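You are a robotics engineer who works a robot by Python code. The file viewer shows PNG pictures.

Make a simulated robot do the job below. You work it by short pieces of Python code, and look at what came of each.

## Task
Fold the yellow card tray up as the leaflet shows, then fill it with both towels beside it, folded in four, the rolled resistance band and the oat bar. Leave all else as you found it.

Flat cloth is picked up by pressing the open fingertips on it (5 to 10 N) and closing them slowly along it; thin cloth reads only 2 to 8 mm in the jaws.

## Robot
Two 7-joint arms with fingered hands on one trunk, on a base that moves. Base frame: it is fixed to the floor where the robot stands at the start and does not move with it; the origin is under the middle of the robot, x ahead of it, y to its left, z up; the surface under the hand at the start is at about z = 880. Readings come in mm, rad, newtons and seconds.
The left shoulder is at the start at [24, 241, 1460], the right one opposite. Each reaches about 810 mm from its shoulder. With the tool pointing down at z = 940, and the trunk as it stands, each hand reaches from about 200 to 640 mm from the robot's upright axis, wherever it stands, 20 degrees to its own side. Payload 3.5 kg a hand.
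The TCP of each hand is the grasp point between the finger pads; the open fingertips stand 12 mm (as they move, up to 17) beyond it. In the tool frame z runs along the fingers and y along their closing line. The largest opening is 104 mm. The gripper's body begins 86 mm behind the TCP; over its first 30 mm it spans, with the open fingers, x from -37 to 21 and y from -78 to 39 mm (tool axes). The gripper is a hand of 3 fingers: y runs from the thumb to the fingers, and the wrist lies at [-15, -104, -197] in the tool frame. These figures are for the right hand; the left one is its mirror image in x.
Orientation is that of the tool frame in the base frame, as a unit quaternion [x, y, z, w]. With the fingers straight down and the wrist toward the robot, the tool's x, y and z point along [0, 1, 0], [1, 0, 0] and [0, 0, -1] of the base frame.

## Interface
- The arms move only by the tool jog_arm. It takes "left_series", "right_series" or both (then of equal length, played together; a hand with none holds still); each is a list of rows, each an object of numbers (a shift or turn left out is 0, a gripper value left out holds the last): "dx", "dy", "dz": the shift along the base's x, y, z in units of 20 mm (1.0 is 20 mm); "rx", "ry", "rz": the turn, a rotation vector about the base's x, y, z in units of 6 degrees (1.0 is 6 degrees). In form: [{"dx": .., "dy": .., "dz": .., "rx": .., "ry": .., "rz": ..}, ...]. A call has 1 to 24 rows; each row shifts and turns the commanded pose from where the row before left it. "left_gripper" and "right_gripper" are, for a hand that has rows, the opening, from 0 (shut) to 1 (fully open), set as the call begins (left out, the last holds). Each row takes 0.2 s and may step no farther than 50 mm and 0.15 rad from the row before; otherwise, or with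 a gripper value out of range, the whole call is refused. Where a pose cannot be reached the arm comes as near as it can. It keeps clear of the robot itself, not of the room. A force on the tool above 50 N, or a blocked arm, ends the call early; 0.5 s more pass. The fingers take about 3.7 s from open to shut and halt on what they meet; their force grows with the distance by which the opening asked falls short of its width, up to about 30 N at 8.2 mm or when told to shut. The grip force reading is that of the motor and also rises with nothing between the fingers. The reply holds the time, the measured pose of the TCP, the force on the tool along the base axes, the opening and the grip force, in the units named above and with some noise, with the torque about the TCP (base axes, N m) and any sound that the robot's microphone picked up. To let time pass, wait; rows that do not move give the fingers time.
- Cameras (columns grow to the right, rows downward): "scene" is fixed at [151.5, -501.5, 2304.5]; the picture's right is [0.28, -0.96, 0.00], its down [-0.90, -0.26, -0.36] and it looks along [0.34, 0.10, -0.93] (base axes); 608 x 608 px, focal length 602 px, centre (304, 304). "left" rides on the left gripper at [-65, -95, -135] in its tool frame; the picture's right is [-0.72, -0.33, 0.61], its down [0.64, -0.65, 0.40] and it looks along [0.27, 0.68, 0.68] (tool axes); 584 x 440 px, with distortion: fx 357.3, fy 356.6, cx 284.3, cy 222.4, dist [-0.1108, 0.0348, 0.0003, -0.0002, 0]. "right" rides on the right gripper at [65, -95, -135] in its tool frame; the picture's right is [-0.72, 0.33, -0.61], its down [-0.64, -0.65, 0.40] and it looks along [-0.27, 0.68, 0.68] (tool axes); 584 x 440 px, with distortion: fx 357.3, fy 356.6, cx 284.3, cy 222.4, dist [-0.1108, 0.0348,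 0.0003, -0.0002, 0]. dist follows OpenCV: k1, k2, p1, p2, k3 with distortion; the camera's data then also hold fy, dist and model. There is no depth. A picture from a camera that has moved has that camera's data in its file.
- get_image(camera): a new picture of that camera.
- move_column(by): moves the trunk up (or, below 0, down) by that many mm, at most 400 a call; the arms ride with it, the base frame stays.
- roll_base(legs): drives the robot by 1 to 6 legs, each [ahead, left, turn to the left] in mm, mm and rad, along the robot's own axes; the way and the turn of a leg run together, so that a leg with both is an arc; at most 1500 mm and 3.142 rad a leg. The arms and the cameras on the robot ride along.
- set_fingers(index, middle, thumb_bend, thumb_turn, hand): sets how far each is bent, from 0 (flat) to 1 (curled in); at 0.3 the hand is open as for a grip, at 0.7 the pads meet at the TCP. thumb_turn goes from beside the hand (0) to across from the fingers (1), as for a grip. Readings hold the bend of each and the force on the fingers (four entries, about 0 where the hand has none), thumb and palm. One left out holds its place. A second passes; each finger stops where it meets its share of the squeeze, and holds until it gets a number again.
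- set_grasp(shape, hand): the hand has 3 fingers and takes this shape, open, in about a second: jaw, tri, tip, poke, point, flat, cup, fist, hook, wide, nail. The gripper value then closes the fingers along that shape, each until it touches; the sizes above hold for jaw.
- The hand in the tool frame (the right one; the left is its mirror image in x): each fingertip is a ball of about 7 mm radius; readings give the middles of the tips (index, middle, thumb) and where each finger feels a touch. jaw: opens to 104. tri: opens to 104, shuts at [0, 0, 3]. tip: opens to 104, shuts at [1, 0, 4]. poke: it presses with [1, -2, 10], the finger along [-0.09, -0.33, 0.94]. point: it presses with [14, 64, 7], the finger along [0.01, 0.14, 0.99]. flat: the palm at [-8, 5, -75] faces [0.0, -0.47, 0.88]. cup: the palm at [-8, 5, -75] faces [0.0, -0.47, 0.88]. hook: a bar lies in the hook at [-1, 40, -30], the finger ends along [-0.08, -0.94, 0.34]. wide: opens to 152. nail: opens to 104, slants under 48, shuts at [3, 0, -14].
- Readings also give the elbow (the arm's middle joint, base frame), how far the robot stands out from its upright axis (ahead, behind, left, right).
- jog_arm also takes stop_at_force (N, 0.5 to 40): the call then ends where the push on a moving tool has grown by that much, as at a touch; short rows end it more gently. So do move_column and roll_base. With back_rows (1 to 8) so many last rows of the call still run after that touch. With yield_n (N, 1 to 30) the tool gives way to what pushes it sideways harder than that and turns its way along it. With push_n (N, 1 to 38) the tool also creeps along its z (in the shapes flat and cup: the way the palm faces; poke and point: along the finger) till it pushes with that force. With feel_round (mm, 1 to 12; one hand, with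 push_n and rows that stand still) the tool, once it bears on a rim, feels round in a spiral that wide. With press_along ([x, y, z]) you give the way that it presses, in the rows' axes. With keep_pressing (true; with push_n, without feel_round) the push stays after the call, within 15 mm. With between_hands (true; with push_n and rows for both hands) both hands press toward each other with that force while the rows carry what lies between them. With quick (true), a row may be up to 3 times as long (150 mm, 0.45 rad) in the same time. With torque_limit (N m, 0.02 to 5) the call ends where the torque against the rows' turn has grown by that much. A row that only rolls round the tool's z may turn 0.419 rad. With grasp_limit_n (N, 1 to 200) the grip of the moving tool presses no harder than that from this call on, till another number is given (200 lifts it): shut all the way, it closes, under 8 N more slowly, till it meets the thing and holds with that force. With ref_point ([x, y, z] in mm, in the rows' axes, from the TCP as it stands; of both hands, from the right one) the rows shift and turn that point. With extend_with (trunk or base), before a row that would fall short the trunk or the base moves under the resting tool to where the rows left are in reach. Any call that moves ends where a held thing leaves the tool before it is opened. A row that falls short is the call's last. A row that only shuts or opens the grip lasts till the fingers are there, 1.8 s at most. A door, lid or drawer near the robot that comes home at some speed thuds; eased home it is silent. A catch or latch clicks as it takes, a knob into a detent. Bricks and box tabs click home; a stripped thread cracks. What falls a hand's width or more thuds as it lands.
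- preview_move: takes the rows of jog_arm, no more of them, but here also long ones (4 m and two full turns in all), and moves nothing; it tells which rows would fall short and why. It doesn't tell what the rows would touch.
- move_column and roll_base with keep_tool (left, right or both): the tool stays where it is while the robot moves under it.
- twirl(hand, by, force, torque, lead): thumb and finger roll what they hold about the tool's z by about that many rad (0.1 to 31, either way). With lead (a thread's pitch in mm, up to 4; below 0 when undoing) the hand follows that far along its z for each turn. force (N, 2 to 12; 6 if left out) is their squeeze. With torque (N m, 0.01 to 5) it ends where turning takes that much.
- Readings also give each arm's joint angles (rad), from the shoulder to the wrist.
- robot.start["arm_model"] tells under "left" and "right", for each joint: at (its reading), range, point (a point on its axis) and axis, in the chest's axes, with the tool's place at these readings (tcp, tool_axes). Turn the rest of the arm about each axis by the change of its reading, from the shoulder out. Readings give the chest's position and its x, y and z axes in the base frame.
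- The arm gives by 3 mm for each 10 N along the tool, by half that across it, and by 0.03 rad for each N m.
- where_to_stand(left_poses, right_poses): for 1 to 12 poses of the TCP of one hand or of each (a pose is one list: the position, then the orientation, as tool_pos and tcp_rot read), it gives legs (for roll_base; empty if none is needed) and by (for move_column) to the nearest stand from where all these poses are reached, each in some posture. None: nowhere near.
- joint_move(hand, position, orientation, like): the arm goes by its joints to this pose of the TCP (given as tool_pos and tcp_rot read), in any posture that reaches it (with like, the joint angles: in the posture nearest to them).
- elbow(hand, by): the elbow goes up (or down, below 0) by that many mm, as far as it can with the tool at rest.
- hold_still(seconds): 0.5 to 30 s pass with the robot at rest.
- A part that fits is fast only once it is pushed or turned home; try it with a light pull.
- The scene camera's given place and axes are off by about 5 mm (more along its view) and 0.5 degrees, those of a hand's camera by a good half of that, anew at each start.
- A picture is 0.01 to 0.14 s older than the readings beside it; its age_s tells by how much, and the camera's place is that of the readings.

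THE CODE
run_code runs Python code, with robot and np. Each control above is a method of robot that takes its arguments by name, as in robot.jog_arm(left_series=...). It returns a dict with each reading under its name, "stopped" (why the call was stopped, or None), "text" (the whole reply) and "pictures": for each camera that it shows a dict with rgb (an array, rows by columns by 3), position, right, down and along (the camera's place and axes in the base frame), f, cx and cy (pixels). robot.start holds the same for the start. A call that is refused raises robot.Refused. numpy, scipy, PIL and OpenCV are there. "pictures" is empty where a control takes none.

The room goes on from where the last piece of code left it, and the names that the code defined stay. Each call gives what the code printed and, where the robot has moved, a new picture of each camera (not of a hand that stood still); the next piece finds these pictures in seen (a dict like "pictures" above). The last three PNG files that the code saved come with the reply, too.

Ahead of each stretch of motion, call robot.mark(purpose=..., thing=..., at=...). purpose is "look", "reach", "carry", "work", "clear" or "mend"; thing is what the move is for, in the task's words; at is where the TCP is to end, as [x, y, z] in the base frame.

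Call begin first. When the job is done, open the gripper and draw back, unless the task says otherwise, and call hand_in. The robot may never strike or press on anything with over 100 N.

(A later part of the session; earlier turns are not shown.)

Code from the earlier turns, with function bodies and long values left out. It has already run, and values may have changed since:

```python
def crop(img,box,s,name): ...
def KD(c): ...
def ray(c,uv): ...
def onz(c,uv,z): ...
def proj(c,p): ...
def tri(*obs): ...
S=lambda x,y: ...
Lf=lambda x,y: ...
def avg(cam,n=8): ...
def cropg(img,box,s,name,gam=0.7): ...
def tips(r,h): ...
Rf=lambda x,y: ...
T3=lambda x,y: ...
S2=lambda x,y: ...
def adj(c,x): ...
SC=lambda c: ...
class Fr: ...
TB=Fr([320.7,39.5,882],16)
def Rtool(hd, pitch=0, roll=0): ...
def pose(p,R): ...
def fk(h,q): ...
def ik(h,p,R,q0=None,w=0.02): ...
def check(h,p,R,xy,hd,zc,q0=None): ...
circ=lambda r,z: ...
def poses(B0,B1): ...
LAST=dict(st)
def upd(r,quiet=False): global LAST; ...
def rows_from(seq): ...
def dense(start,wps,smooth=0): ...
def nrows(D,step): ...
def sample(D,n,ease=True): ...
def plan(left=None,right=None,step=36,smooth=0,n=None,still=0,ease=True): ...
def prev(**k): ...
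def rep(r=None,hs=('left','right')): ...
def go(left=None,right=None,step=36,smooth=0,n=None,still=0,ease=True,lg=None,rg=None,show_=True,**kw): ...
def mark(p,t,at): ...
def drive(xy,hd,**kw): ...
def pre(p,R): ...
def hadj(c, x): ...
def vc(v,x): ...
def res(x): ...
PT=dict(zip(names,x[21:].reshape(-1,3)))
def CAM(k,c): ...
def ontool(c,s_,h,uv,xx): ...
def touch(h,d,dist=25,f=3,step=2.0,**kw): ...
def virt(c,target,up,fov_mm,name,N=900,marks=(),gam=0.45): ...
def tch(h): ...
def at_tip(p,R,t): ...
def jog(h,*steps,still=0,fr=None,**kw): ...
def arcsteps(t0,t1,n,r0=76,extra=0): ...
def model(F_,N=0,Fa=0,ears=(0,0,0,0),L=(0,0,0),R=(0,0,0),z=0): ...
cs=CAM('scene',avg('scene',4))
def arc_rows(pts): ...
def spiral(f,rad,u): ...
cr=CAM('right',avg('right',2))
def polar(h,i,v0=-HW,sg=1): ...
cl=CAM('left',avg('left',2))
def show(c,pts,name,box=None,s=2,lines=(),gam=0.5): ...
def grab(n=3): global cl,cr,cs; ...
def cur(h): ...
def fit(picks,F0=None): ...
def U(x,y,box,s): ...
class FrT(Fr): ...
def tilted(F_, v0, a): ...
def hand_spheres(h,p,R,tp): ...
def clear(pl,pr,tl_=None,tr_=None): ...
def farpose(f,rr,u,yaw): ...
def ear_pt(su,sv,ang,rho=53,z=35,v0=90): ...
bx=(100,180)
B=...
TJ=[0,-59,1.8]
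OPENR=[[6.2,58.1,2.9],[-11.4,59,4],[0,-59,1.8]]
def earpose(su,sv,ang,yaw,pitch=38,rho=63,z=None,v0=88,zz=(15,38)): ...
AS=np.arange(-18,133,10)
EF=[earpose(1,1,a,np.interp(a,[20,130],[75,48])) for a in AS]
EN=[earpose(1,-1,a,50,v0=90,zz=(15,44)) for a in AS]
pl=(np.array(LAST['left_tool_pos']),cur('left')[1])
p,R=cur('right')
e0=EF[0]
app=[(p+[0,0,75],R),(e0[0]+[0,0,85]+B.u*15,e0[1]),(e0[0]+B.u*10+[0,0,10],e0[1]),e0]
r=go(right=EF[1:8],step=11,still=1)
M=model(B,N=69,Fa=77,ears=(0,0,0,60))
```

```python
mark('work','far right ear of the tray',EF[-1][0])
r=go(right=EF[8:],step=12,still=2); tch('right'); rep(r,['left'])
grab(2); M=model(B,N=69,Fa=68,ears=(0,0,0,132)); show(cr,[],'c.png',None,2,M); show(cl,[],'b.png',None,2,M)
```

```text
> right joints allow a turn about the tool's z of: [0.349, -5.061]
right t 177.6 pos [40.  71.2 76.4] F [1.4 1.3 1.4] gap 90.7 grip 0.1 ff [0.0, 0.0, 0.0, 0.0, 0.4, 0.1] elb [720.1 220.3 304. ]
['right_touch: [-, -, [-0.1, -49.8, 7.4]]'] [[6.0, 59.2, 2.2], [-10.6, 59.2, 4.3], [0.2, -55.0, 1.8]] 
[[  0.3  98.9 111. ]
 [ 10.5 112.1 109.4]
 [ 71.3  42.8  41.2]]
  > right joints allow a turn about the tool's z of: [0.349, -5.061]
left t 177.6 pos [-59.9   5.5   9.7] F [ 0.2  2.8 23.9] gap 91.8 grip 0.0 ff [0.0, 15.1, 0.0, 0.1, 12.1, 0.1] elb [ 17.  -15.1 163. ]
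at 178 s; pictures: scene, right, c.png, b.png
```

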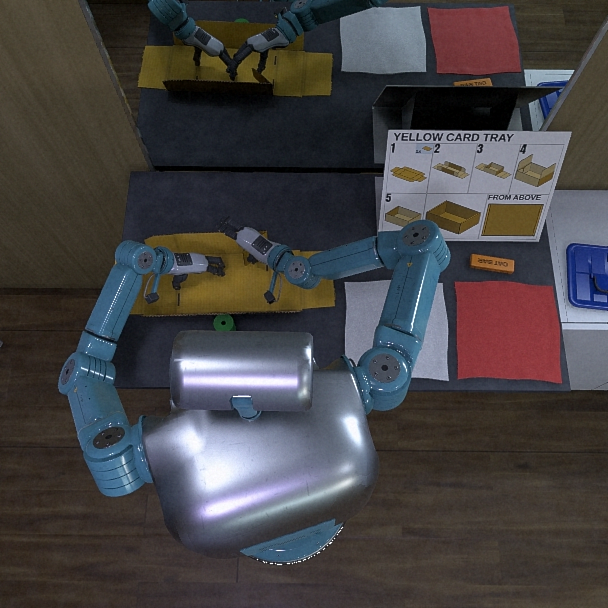

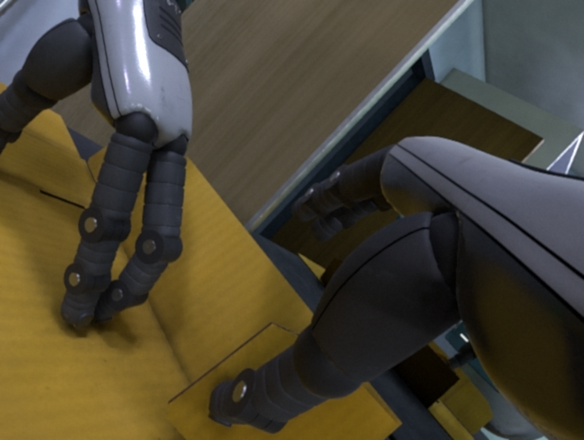

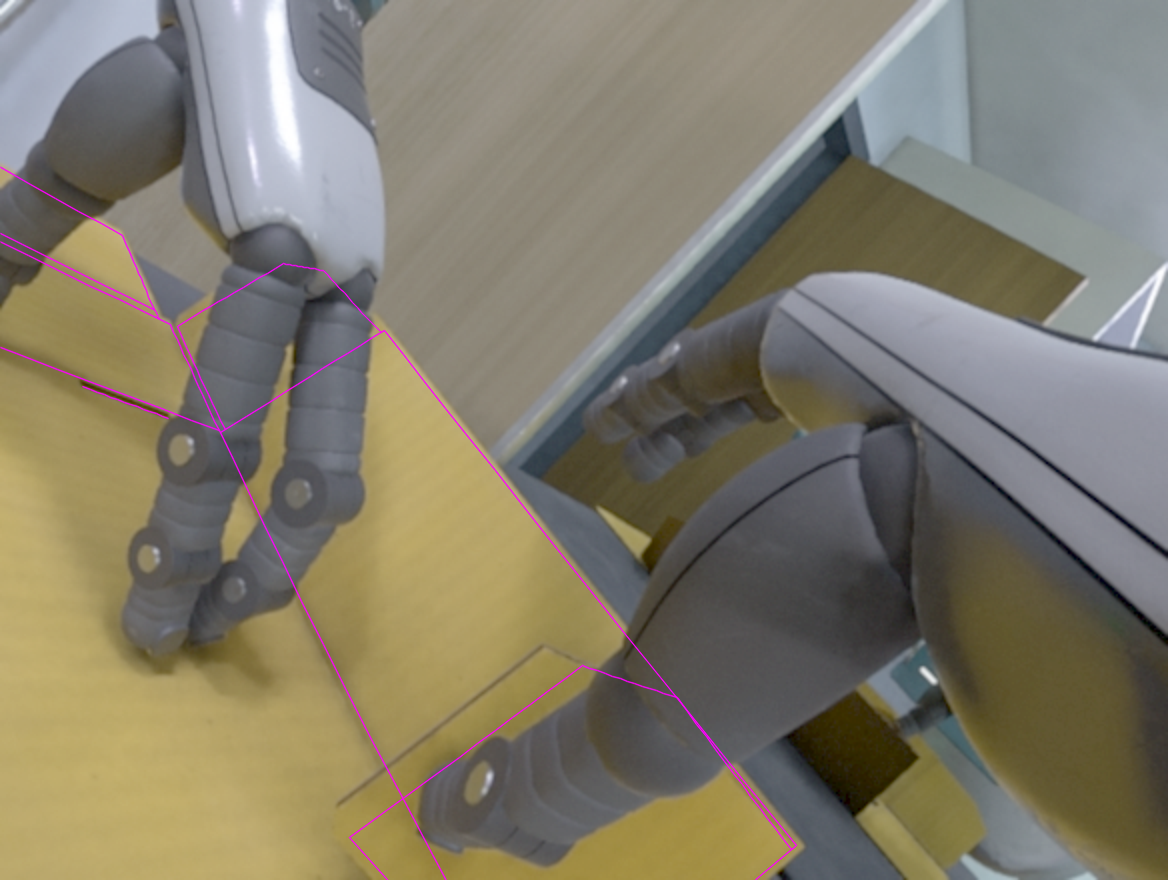

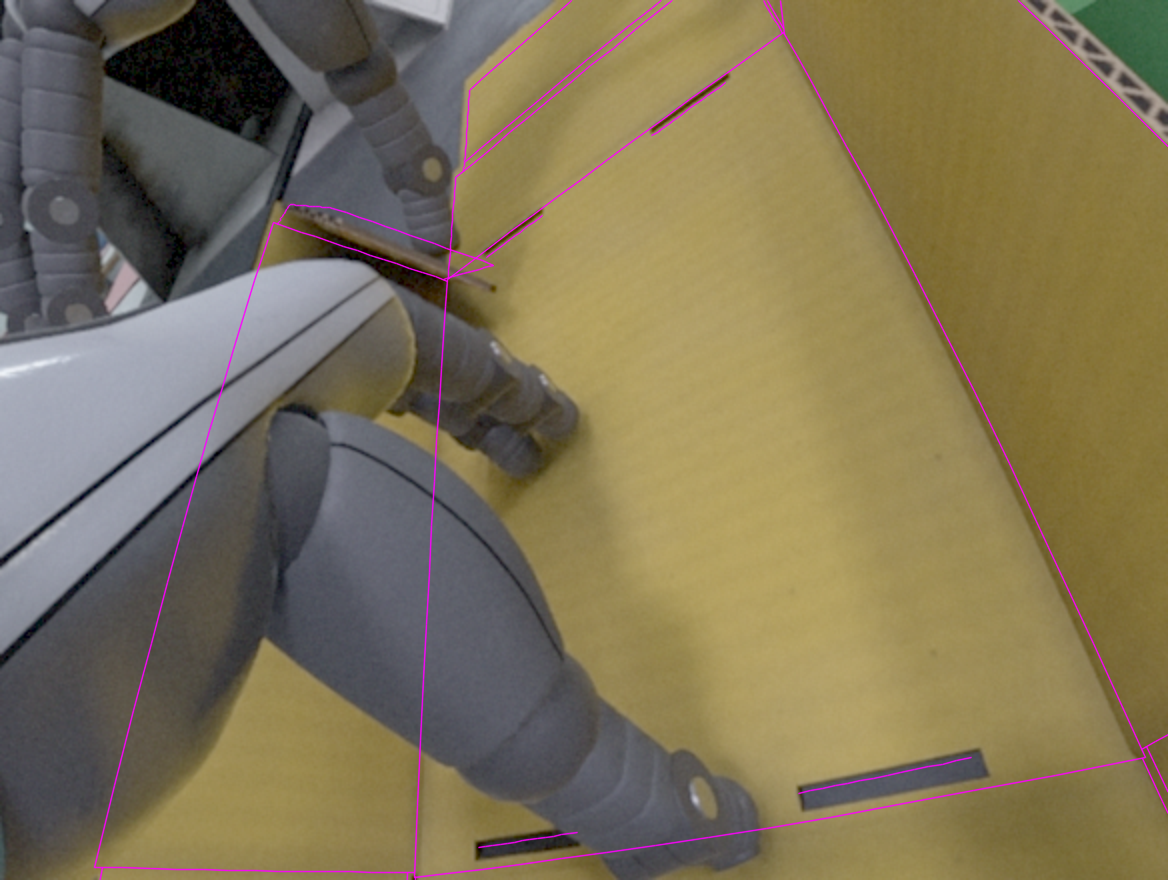

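```python
TJ=[0.2,-55,1.8]
r=go(right=[earpose(1,1,a,48) for a in (141,150)],step=8,still=1); tch('right')
c1=CAM('right',avg('right',1)); show(c1,[],'a.png',None,2,model(B,N=69,Fa=68,ears=(0,0,0,155)))
mark('clear','far right ear of the tray',earpose(1,1,55,50)[0])
r=go(right=[earpose(1,1,a,50) for a in np.arange(140,54,-14)],step=13); tch('right')
grab(2); M=model(B,N=69,Fa=70,ears=(0,0,0,85)); show(cr,[],'c.png',None,2,M); show(cl,[],'b.png',None,2,M)
```

```text
> right joints allow a turn about the tool's z of: [0.349, -5.061]
right t 180.7 pos [30.  85.1 72.9] F [1.2 1.  1.1] gap 90.7 grip 0.1 ff [0.0, 0.1, 0.0, 0.1, 0.5, 0.0] elb [708.6 223.6 302. ]
['right_touch: [-, -, [-1.4, -51.2, 6.8]]'] [[6.0, 59.2, 2.2], [-10.6, 59.2, 4.3], [1.5, -54.2, 1.8]] 
[[ -9.8 112.9 107.5]
 [  0.4 126.  105.8]
 [ 60.   56.1  38.2]]
  > right joints allow a turn about the tool's z of: [0.698, -0.349]
right t 183.1 pos [118.5  63.3  71.9] F [0.2 1.4 1.3] gap 94.9 grip 0.0 ff [0.1, 0.0, 0.1, 0.1, 0.0, 0.1] elb [795.  180.2 304. ]
[] [[6.0, 59.2, 2.2], [-10.6, 59.2, 4.3], [-0.3, -59.7, 1.1]] 
[[ 78.2  89.7 106.9]
 [ 87.9 103.2 105.2]
 [153.9  33.6  34. ]]
at 183 s; pictures: scene, right, a.png, c.png, b.png
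```

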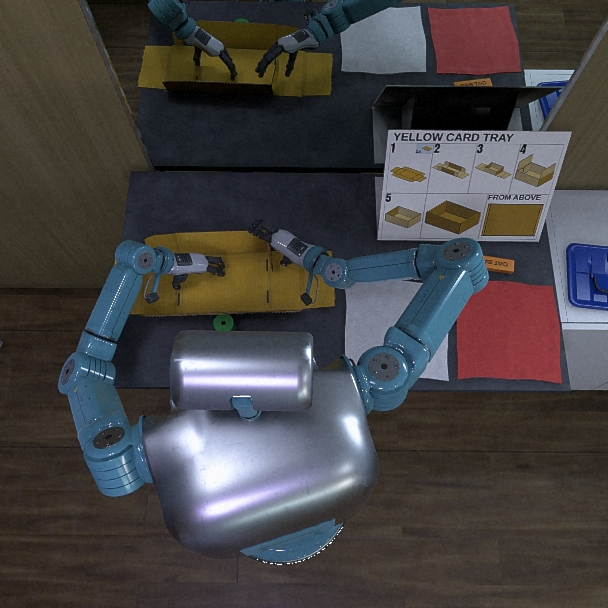

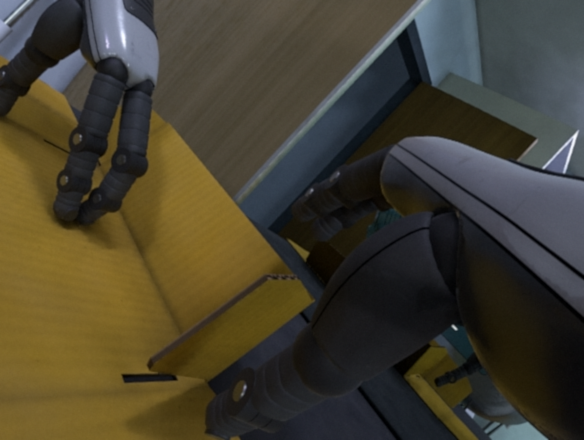

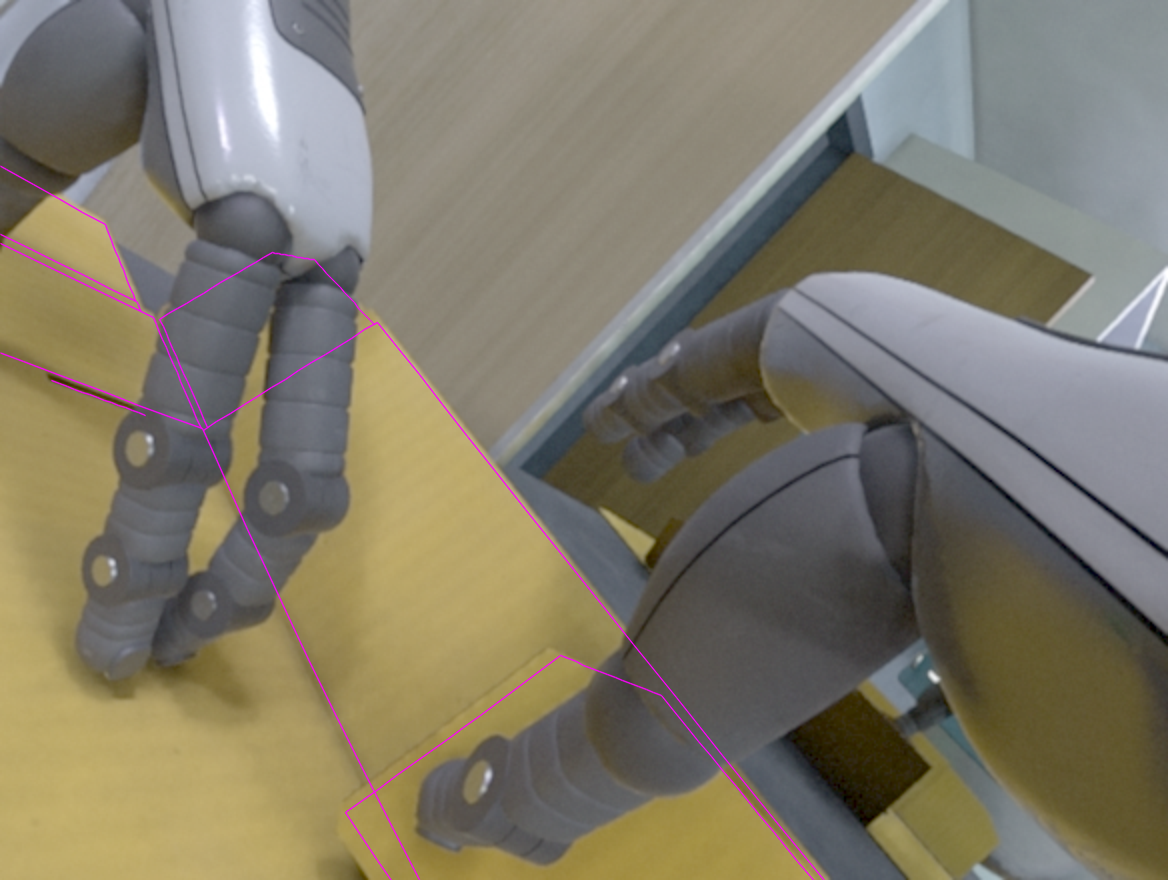

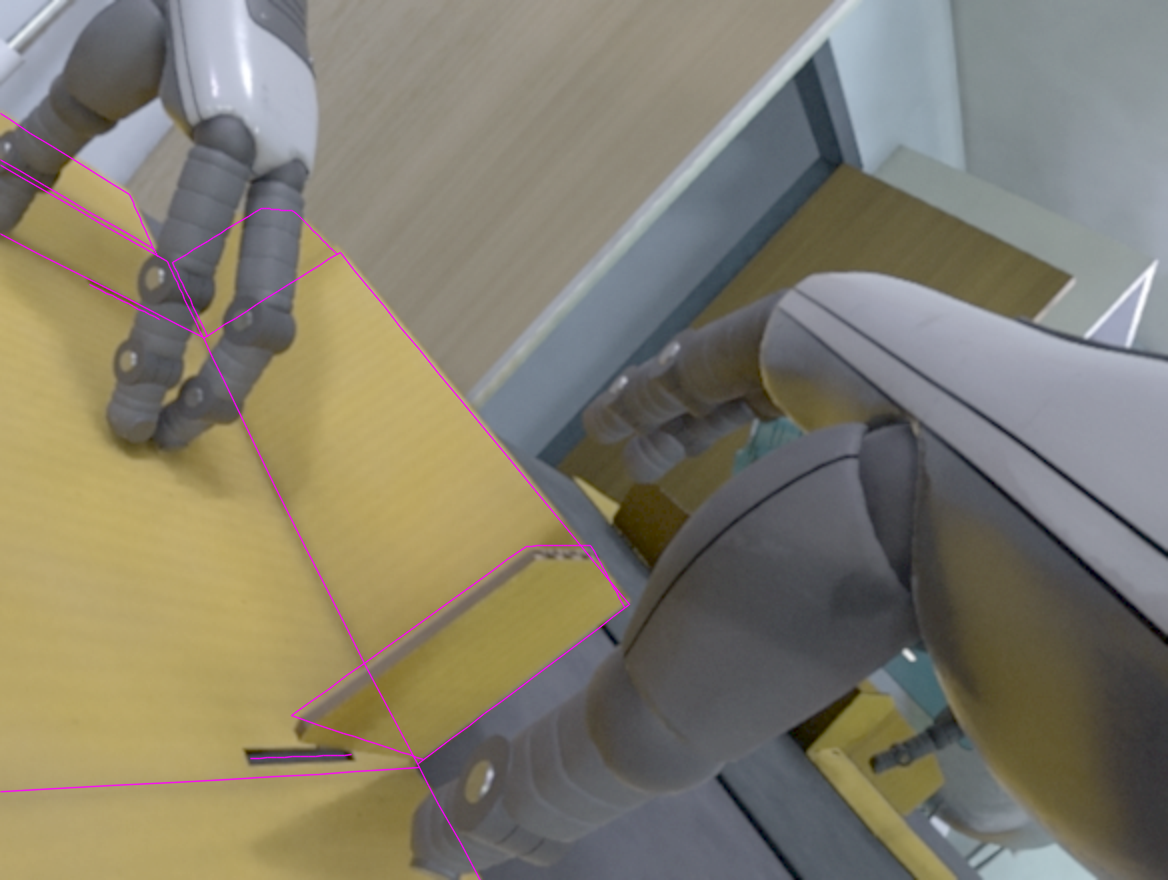

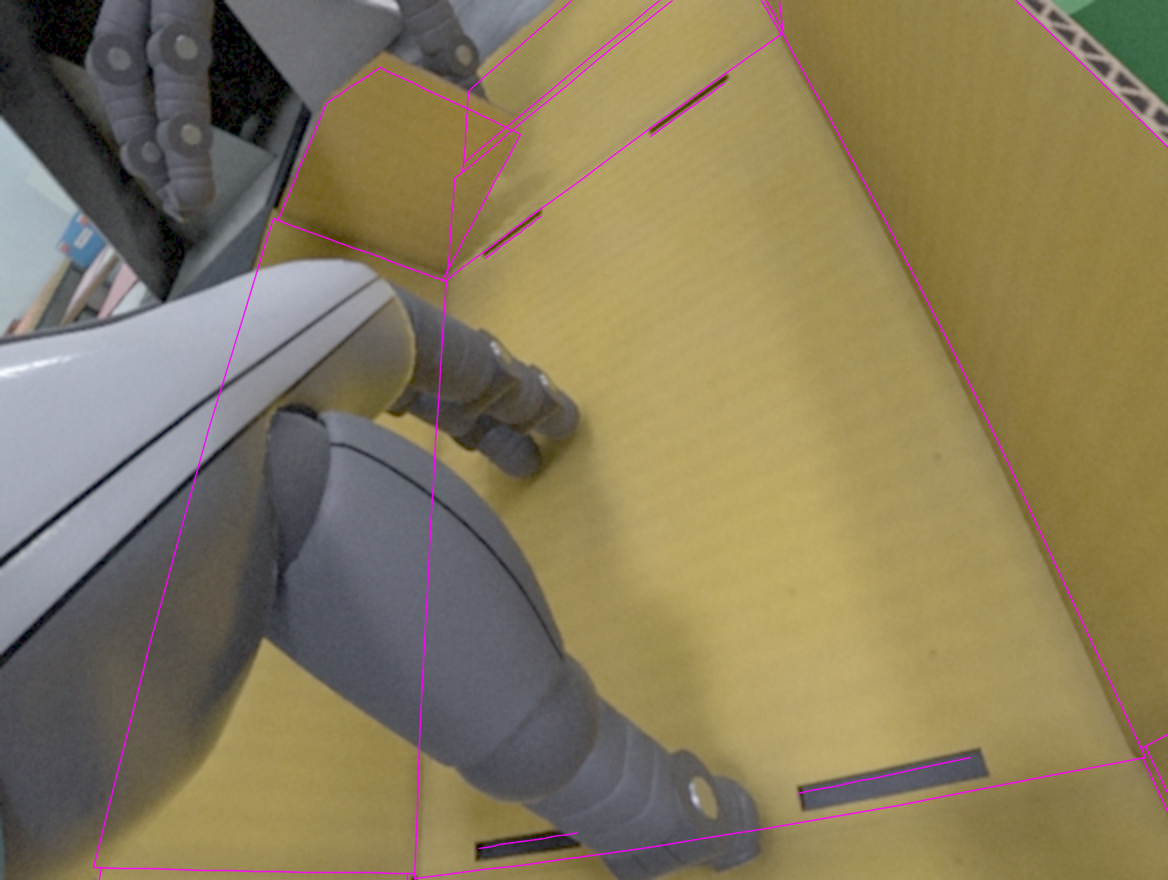

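```python
TJ=[0,-58,1.6]
AS=np.arange(-20,156,12.5)
EN=[earpose(1,-1,a,np.interp(a,[60,140],[55,80]),v0=91,zz=(15,42)) for a in AS]
pl=(np.array(LAST['left_tool_pos']),cur('left')[1])
print([float(clear(pl,q,None,OPENR)[0]) for q in EN])
R5=Rtool(B.hd+55,38)
app=[at_tip(B.w(214,-45,38),R5,TJ),at_tip(B.w(218,-110,30),R5,TJ),at_tip(B.w(195,-122,17),R5,TJ),EN[0]]
print(robot.preview_move(right_series=rows_from([cur('right')]+app+EN[1:]))['text'][:500])
def elbow_track(h,poses):
    q=np.array(LAST[h+'_joint angles']); C=np.array(LAST['chest axes']).T; o=np.array(LAST['chest position']); out=[]
    for p,R in poses:
        q,e,a,pts=ik(h,C.T@(p-o),C.T@R,q,0.005); out.append(np.r_[TB.l(C@pts[3]+o),e])
    return np.array(out)
print(np.array(LAST['chest axes']), elbow_track('right',[cur('right')]+app+EN[::3]))
```

```text
[108.4, 104.4, 98.7, 92.5, 85.9, 79.3, 73.2, 63.3, 50.9, 38.7, 28.1, 16.3, 8.8, 11.9, 19.5]
every row is in reach
right fingertips at the last pose, as now bent (base frame): [[595.0, -133.0, 995.0], [611.0, -129.0, 993.0], [615.0, -225.0, 923.0]]
[[ 0.8  0.5 -0.1]
 [-0.5  0.8  0. ]
 [ 0.1  0.1  1. ]] [[795.6 178.5 304.6   0. ]
 [863.3 111.5 313.5   0. ]
 [874.   93.9 307.5   0. ]
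 [852.5 118.8 288.6   0. ]
 [833.7 138.  280.5   0. ]
 [833.7 138.  280.5   0. ]
 [834.3 141.5 293.2   0. ]
 [813.9 163.3 301.9   0. ]
 [786.9 183.8 300.3   0. ]
 [763.8 194.1 283.6   0. ]]
at 185 s; pictures: scene
```

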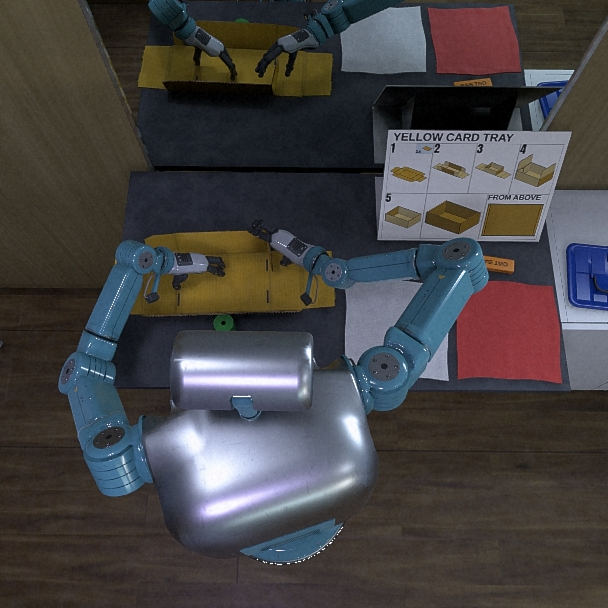

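```python
yw=lambda a:np.interp(a,[40,125],[55,88])
EN=[earpose(1,-1,a,yw(a),v0=91,zz=(15,42)) for a in AS]
print([float(clear(pl,q,None,OPENR)[0]) for q in EN]); print(robot.preview_move(right_series=rows_from([cur('right')]+app+EN[1:]))['text'][:100])
mark('reach','near right ear of the tray',EN[0][0])
r=go(right=app,smooth=12,step=30); tch('right')
mark('work','near right ear of the tray',EN[-1][0])
r=go(right=EN[1:],step=17,still=2); tch('right'); rep(r,['left'])
grab(2); M=model(B,N=69,Fa=71,ears=(0,160,0,84)); show(cr,[],'c.png',None,2,M); show(cl,[],'b.png',None,2,M)
```

```text
[108.4, 104.4, 98.7, 92.5, 85.9, 79.0, 70.9, 60.5, 49.2, 37.2, 26.2, 18.2, 17.9, 22.0, 31.0]
every row is in reach
right fingertips at the last pose, as now bent (base frame): [[582.0, -136.0, 
  > right joints allow a turn about the tool's z of: [0.698, -0.698]
right t 189.4 pos [137.2 -87.4  51.9] F [0.9 1.1 1.2] gap 94.9 grip 0.0 ff [0.0, 0.0, 0.1, 0.1, 0.1, 0.0] elb [834.5 136.6 277. ]
[] [[6.0, 59.2, 2.2], [-10.6, 59.2, 4.3], [-0.3, -59.7, 1.1]] 
[[  94.5  -64.7   86.6]
 [ 102.9  -50.4   85. ]
 [ 175.4 -113.7   14.3]]
  > right joints allow a turn about the tool's z of: [0.0, -4.887]
right t 193.9 pos [ 14.3 -63.1  79. ] F [-0.7  1.9  2.1] gap 90.7 grip 0.1 ff [0.0, 0.1, 0.1, 0.0, 0.7, 0.1] elb [762.3 167.7 217. ]
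['right_touch: [-, -, [6.8, -56.3, 5.0]]'] [[6.0, 59.2, 2.2], [-10.6, 59.2, 4.3], [0.4, -55.1, 1.2]] 
[[-33.9 -67.9 113.5]
 [-34.7 -51.2 112. ]
 [ 57.1 -64.6  44.3]]
  > right joints allow a turn about the tool's z of: [0.0, -4.887]
left t 193.9 pos [-60.1   5.1   9.3] F [-0.2  1.1 24.3] gap 90.7 grip 0.1 ff [0.0, 14.7, 0.0, 0.0, 13.8, 0.0] elb [ 17.  -15.1 163. ]
at 194 s; pictures: scene, right, c.png, b.png
```

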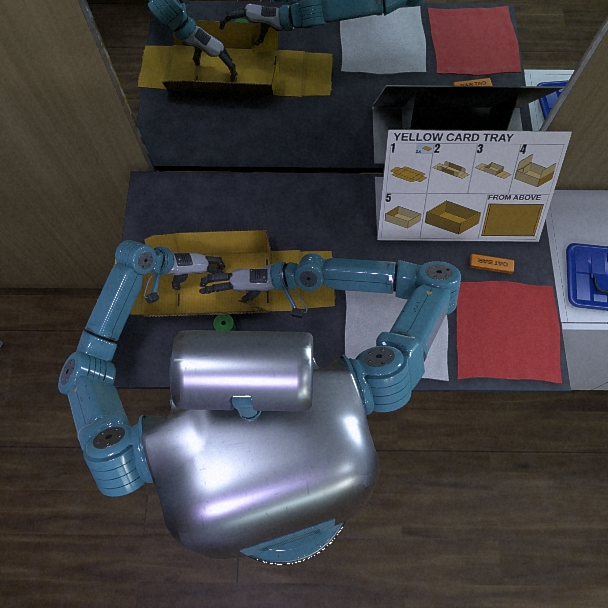

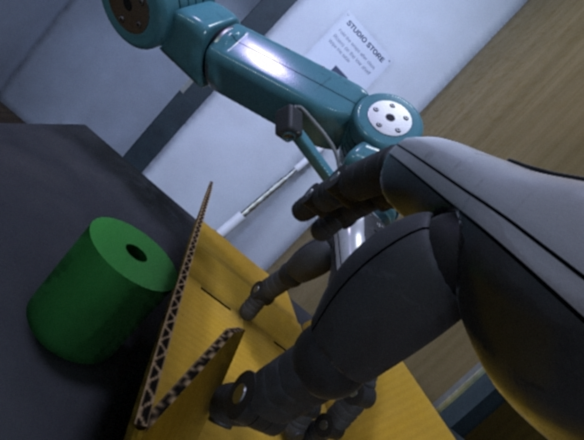

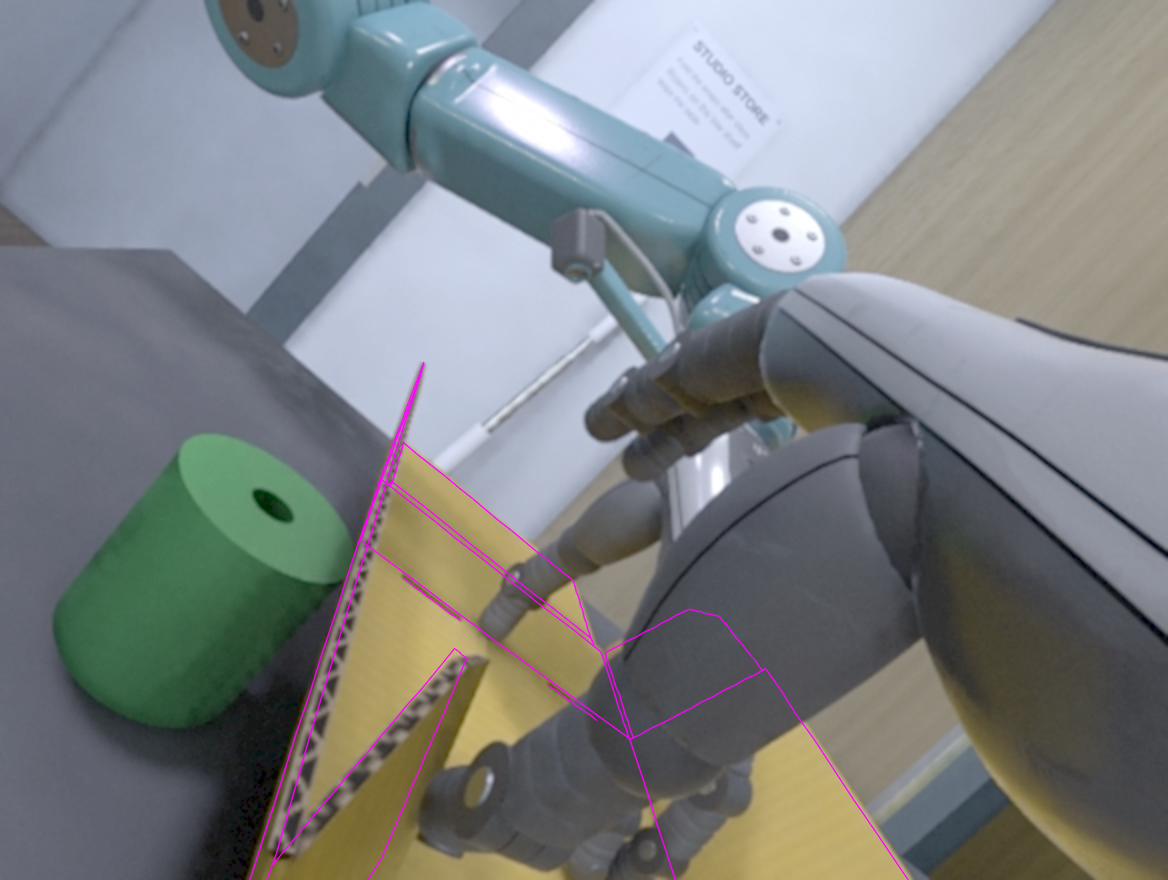

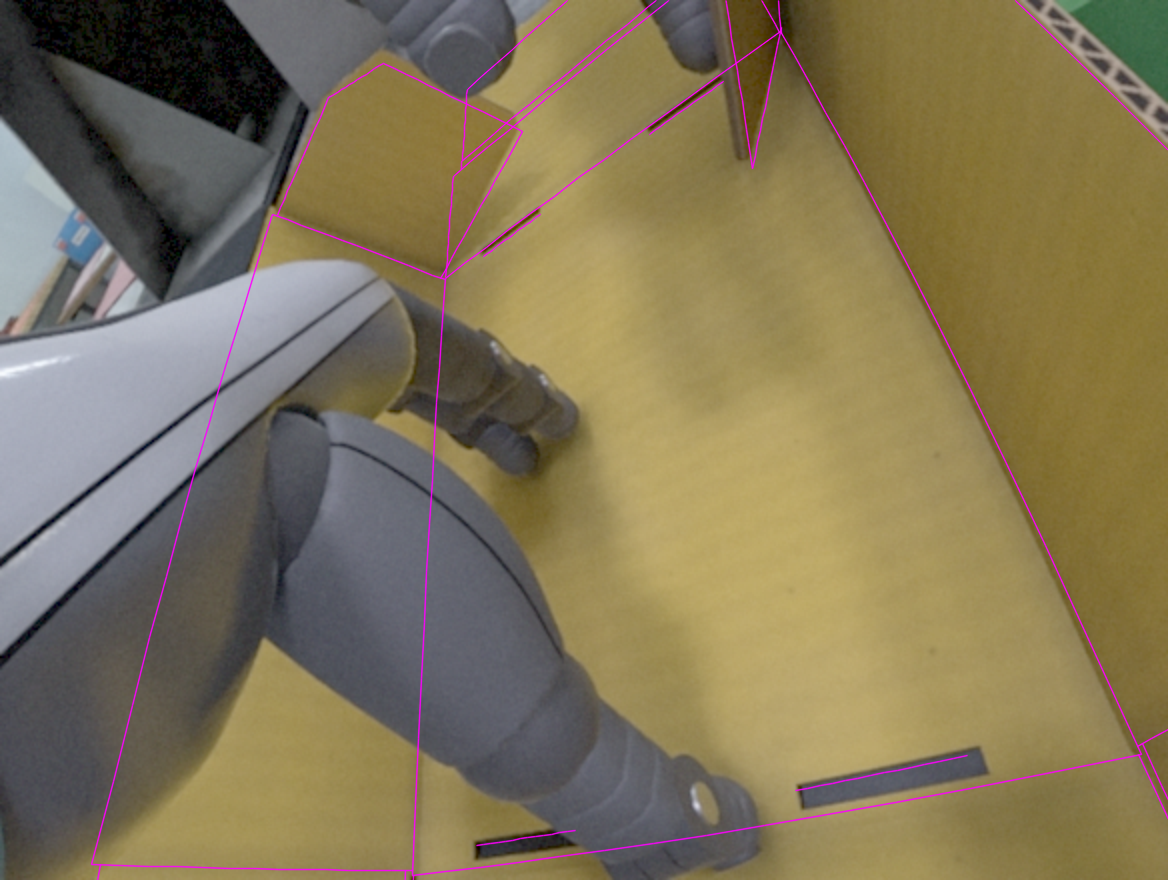

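```python
mark('clear','near right ear of the tray',at_tip(B.w(140,-92,36),Rtool(B.hd+65,38),TJ)[0])
ret=[earpose(1,-1,a,np.interp(a,[60,125],[68,88]),v0=91,zz=(42,42)) for a in np.arange(142,60,-13)]
r=go(right=ret+[at_tip(B.w(145,-60,40),Rtool(B.hd+65,38),TJ),at_tip(B.w(140,-93,36),Rtool(B.hd+65,38),TJ)],step=15,smooth=5); tch('right')
p,R=cur('left'); pm=np.array(LAST['left_tool_pos'])
LE0=earpose(-1,1,-18,75)
lw=[(pm+[0,0,60],R),(B.w(-130,50,135),Rtool(B.hd-73,25)),(LE0[0]-B.u*35+[0,0,85],LE0[1])]
mark('reach','far left ear of the tray',lw[-1][0])
prev(left=lw+[(LE0[0]-B.u*20,LE0[1])])
r=go(left=lw,smooth=20,lg=1.0)
grab(2); M=model(B,N=69,Fa=71,ears=(0,85,0,84)); show(cs,[],'c.png',(80,180,400,340),5,M); show(cr,[],'b.png',None,2,M)
```

```text
> right joints allow a turn about the tool's z of: [1.92, -0.349]
right t 197.6 pos [ 98.4 -73.6  72.8] F [-0.1  1.4  1.7] gap 96.3 grip 0.0 ff [0.0, 0.0, 0.0, 0.0, 0.0, 0.0] elb [816.1 159.5 291. ]
[] [[6.0, 59.2, 2.2], [-10.6, 59.2, 4.3], [-0.5, -59.5, 2.1]] 
[[ 52.6 -58.7 107.8]
 [ 58.4 -43.1 106.1]
 [139.6 -92.5  34.2]]
preview 12 left hand would fall short: row 9, 10, 11 (row 9: the arm is stretched; short by 24.0 mm and 0.07 rad; the last pose is in reach with the trunk moved by -200.0 mm; with extend_with the robot looks for a place from which the rows are in reach)
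left fingertips at the last pose, as now bent (base frame): [[741.0, -8.0, 966.0], [756.0, 0.0, 964.0], [693.0, 74.0, 899.0]]
  > left hand out of reach, approached as far as the arm can: row 9 (row 9: the arm is stretched; short by 9.0 mm and 0.017 rad)
  > left joints allow a turn about the tool's z of: [0.0, 0.0]
left t 200.1 pos [-158.4   95.   136.5] F [-0.3 -0.1 -0.7] gap 101.6 grip 0.0 ff [0.1, 0.0, 0.0, 0.0, 0.2, 0.0] elb [ 35.9  69.1 299. ]
at 200 s; pictures: scene, right, left, c.png, b.png
```

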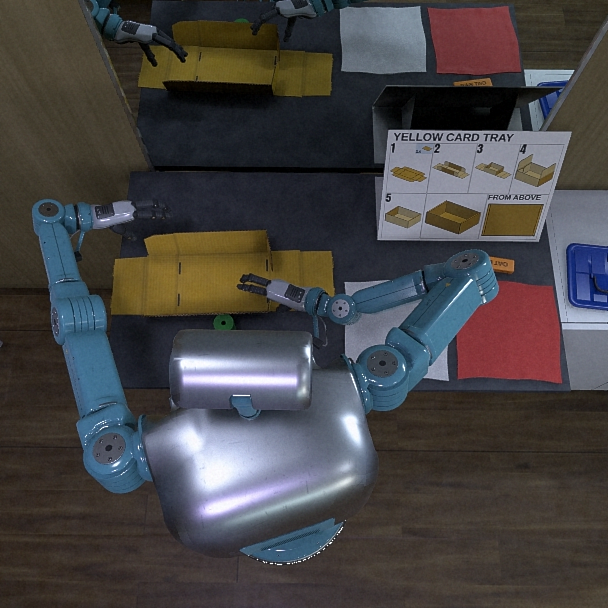

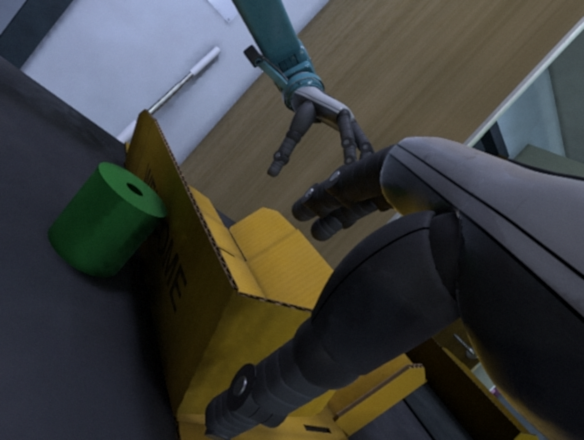

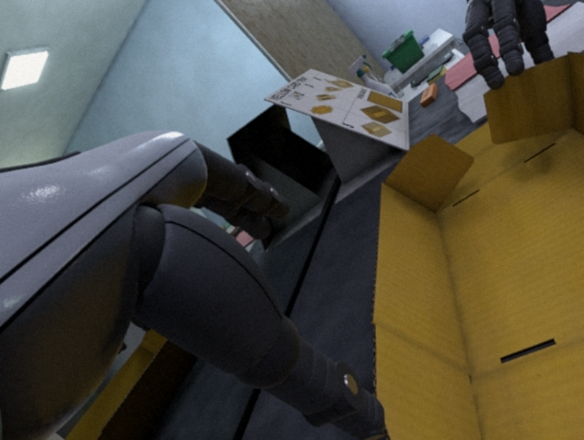

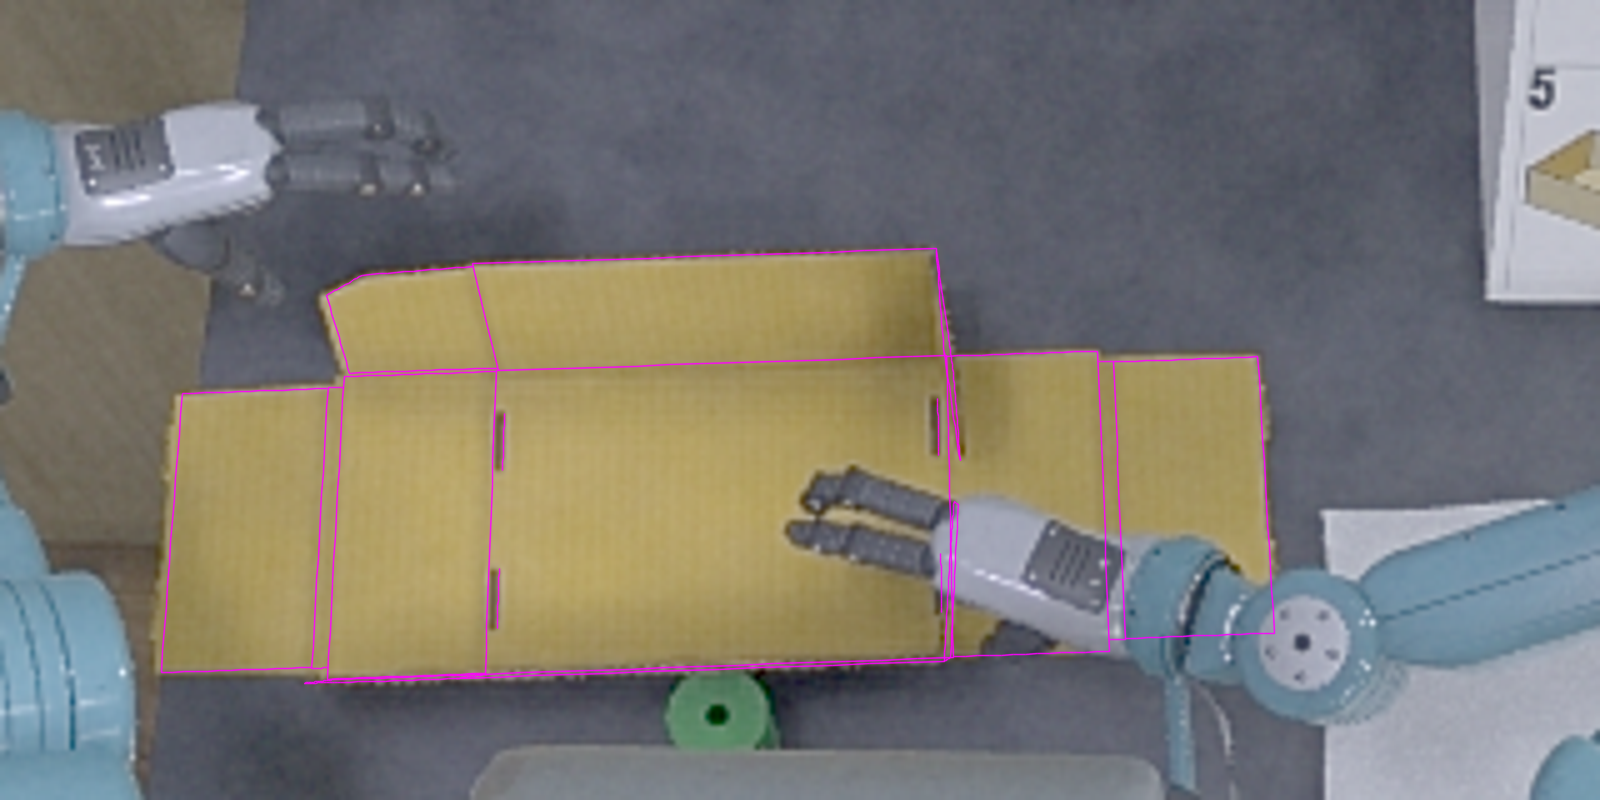

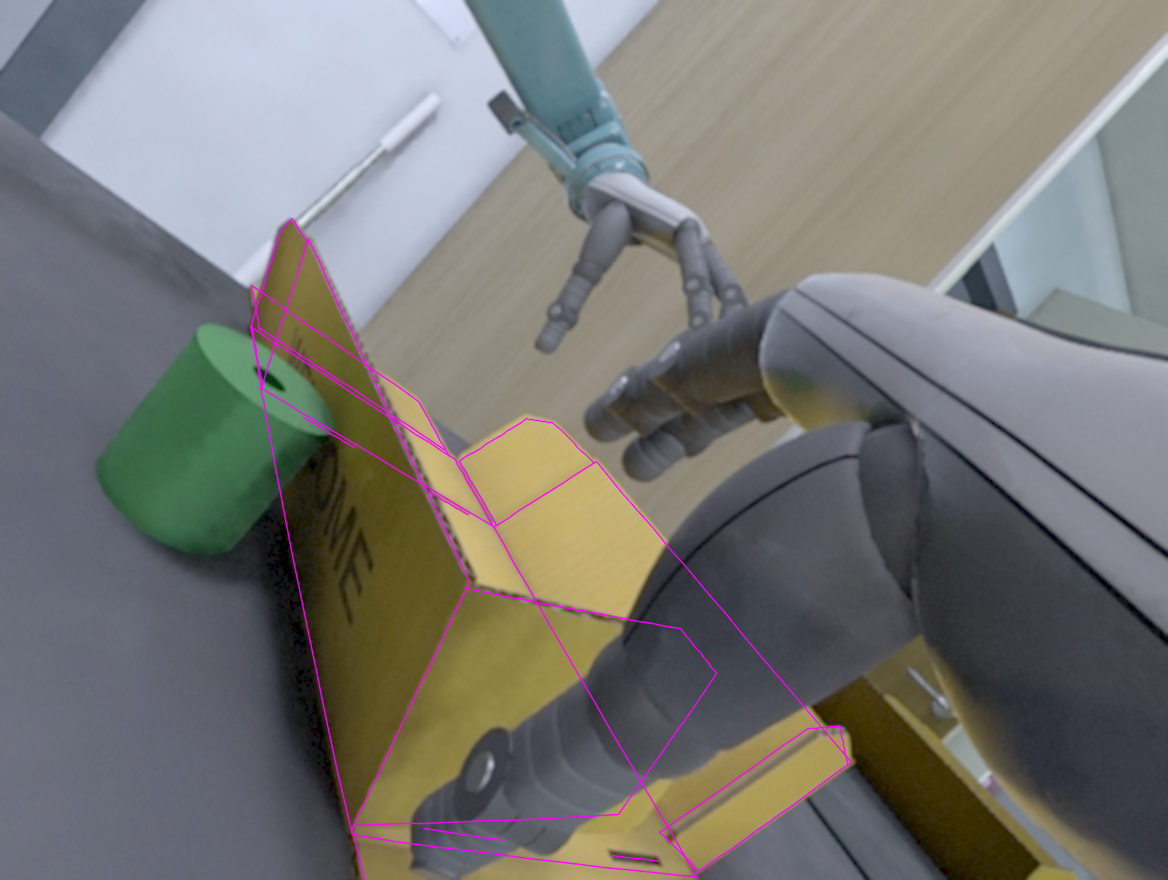

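```python
mark('work','yellow card tray',cur('right')[0]-B.u*36)
p,R=cur('right')
r=go(right=[(p-B.u*35,R)],step=9)
RP=Rtool(16+8,1.2)
mark('reach','base of the yellow card tray',B.w(50,0,120))
p,R=cur('right')
r=go(right=[(p+B.u*18+[0,0,10],R),(p+B.u*20+[0,0,75],R),(B.w(52,-5,112),RP)],smooth=18)
r=drive(TB.w(300,-188,0),18,keep_tool='both'); rep(r)
grab(3); M=model(Fr(B.w(-17,0,0),B.hd-3),N=69,Fa=71,ears=(0,85,0,84)); show(cs,[],'c.png',(80,180,400,340),5,M); show(cr,[],'b.png',None,2,M); show(cl,[],'a.png',None,2,M)
```

```text
> right joints allow a turn about the tool's z of: [1.92, -5.061]
right t 202.1 pos [ 63.7 -72.8  72.5] F [0.2 1.2 1.7] gap 96.3 grip 0.0 ff [0.0, 0.0, 0.1, 0.1, 0.1, 0.0] elb [781.5 184.  283. ]
  > right hand out of reach, approached as far as the arm can: row 5 (row 5: joint 4, 5 at its end (1 is at the shoulder); short by 1.0 mm and 0.052 rad)
  > right joints allow a turn about the tool's z of: [0.0, -4.712]
right t 203.6 pos [ 80.2 -64.4 142.9] F [0.4 1.3 1.8] gap 96.3 grip 0.0 ff [0.0, 0.0, 0.1, 0.0, 0.0, 0.0] elb [797.  183.7 342. ]
base [252.8, -395.7, 0.572] [ 399.6 -185.2    0. ] None
  > cut short: leg 1
left t 204.4 pos [-160.1   96.6  134.8] F [-0.8  0.1 -0.2] gap 101.6 grip 0.1 ff [0.0, 0.0, 0.0, 0.1, 0.1, 0.1] elb [ 40.3  77.2 315. ]
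right t 204.4 pos [ 79.6 -63.5 142.2] F [-0.1  0.9  1.8] gap 96.3 grip 0.1 ff [0.0, 0.0, 0.0, 0.1, 0.0, 0.1] elb [795.9 179.9 345. ]
at 205 s; pictures: scene, right, c.png, b.png, a.png
```

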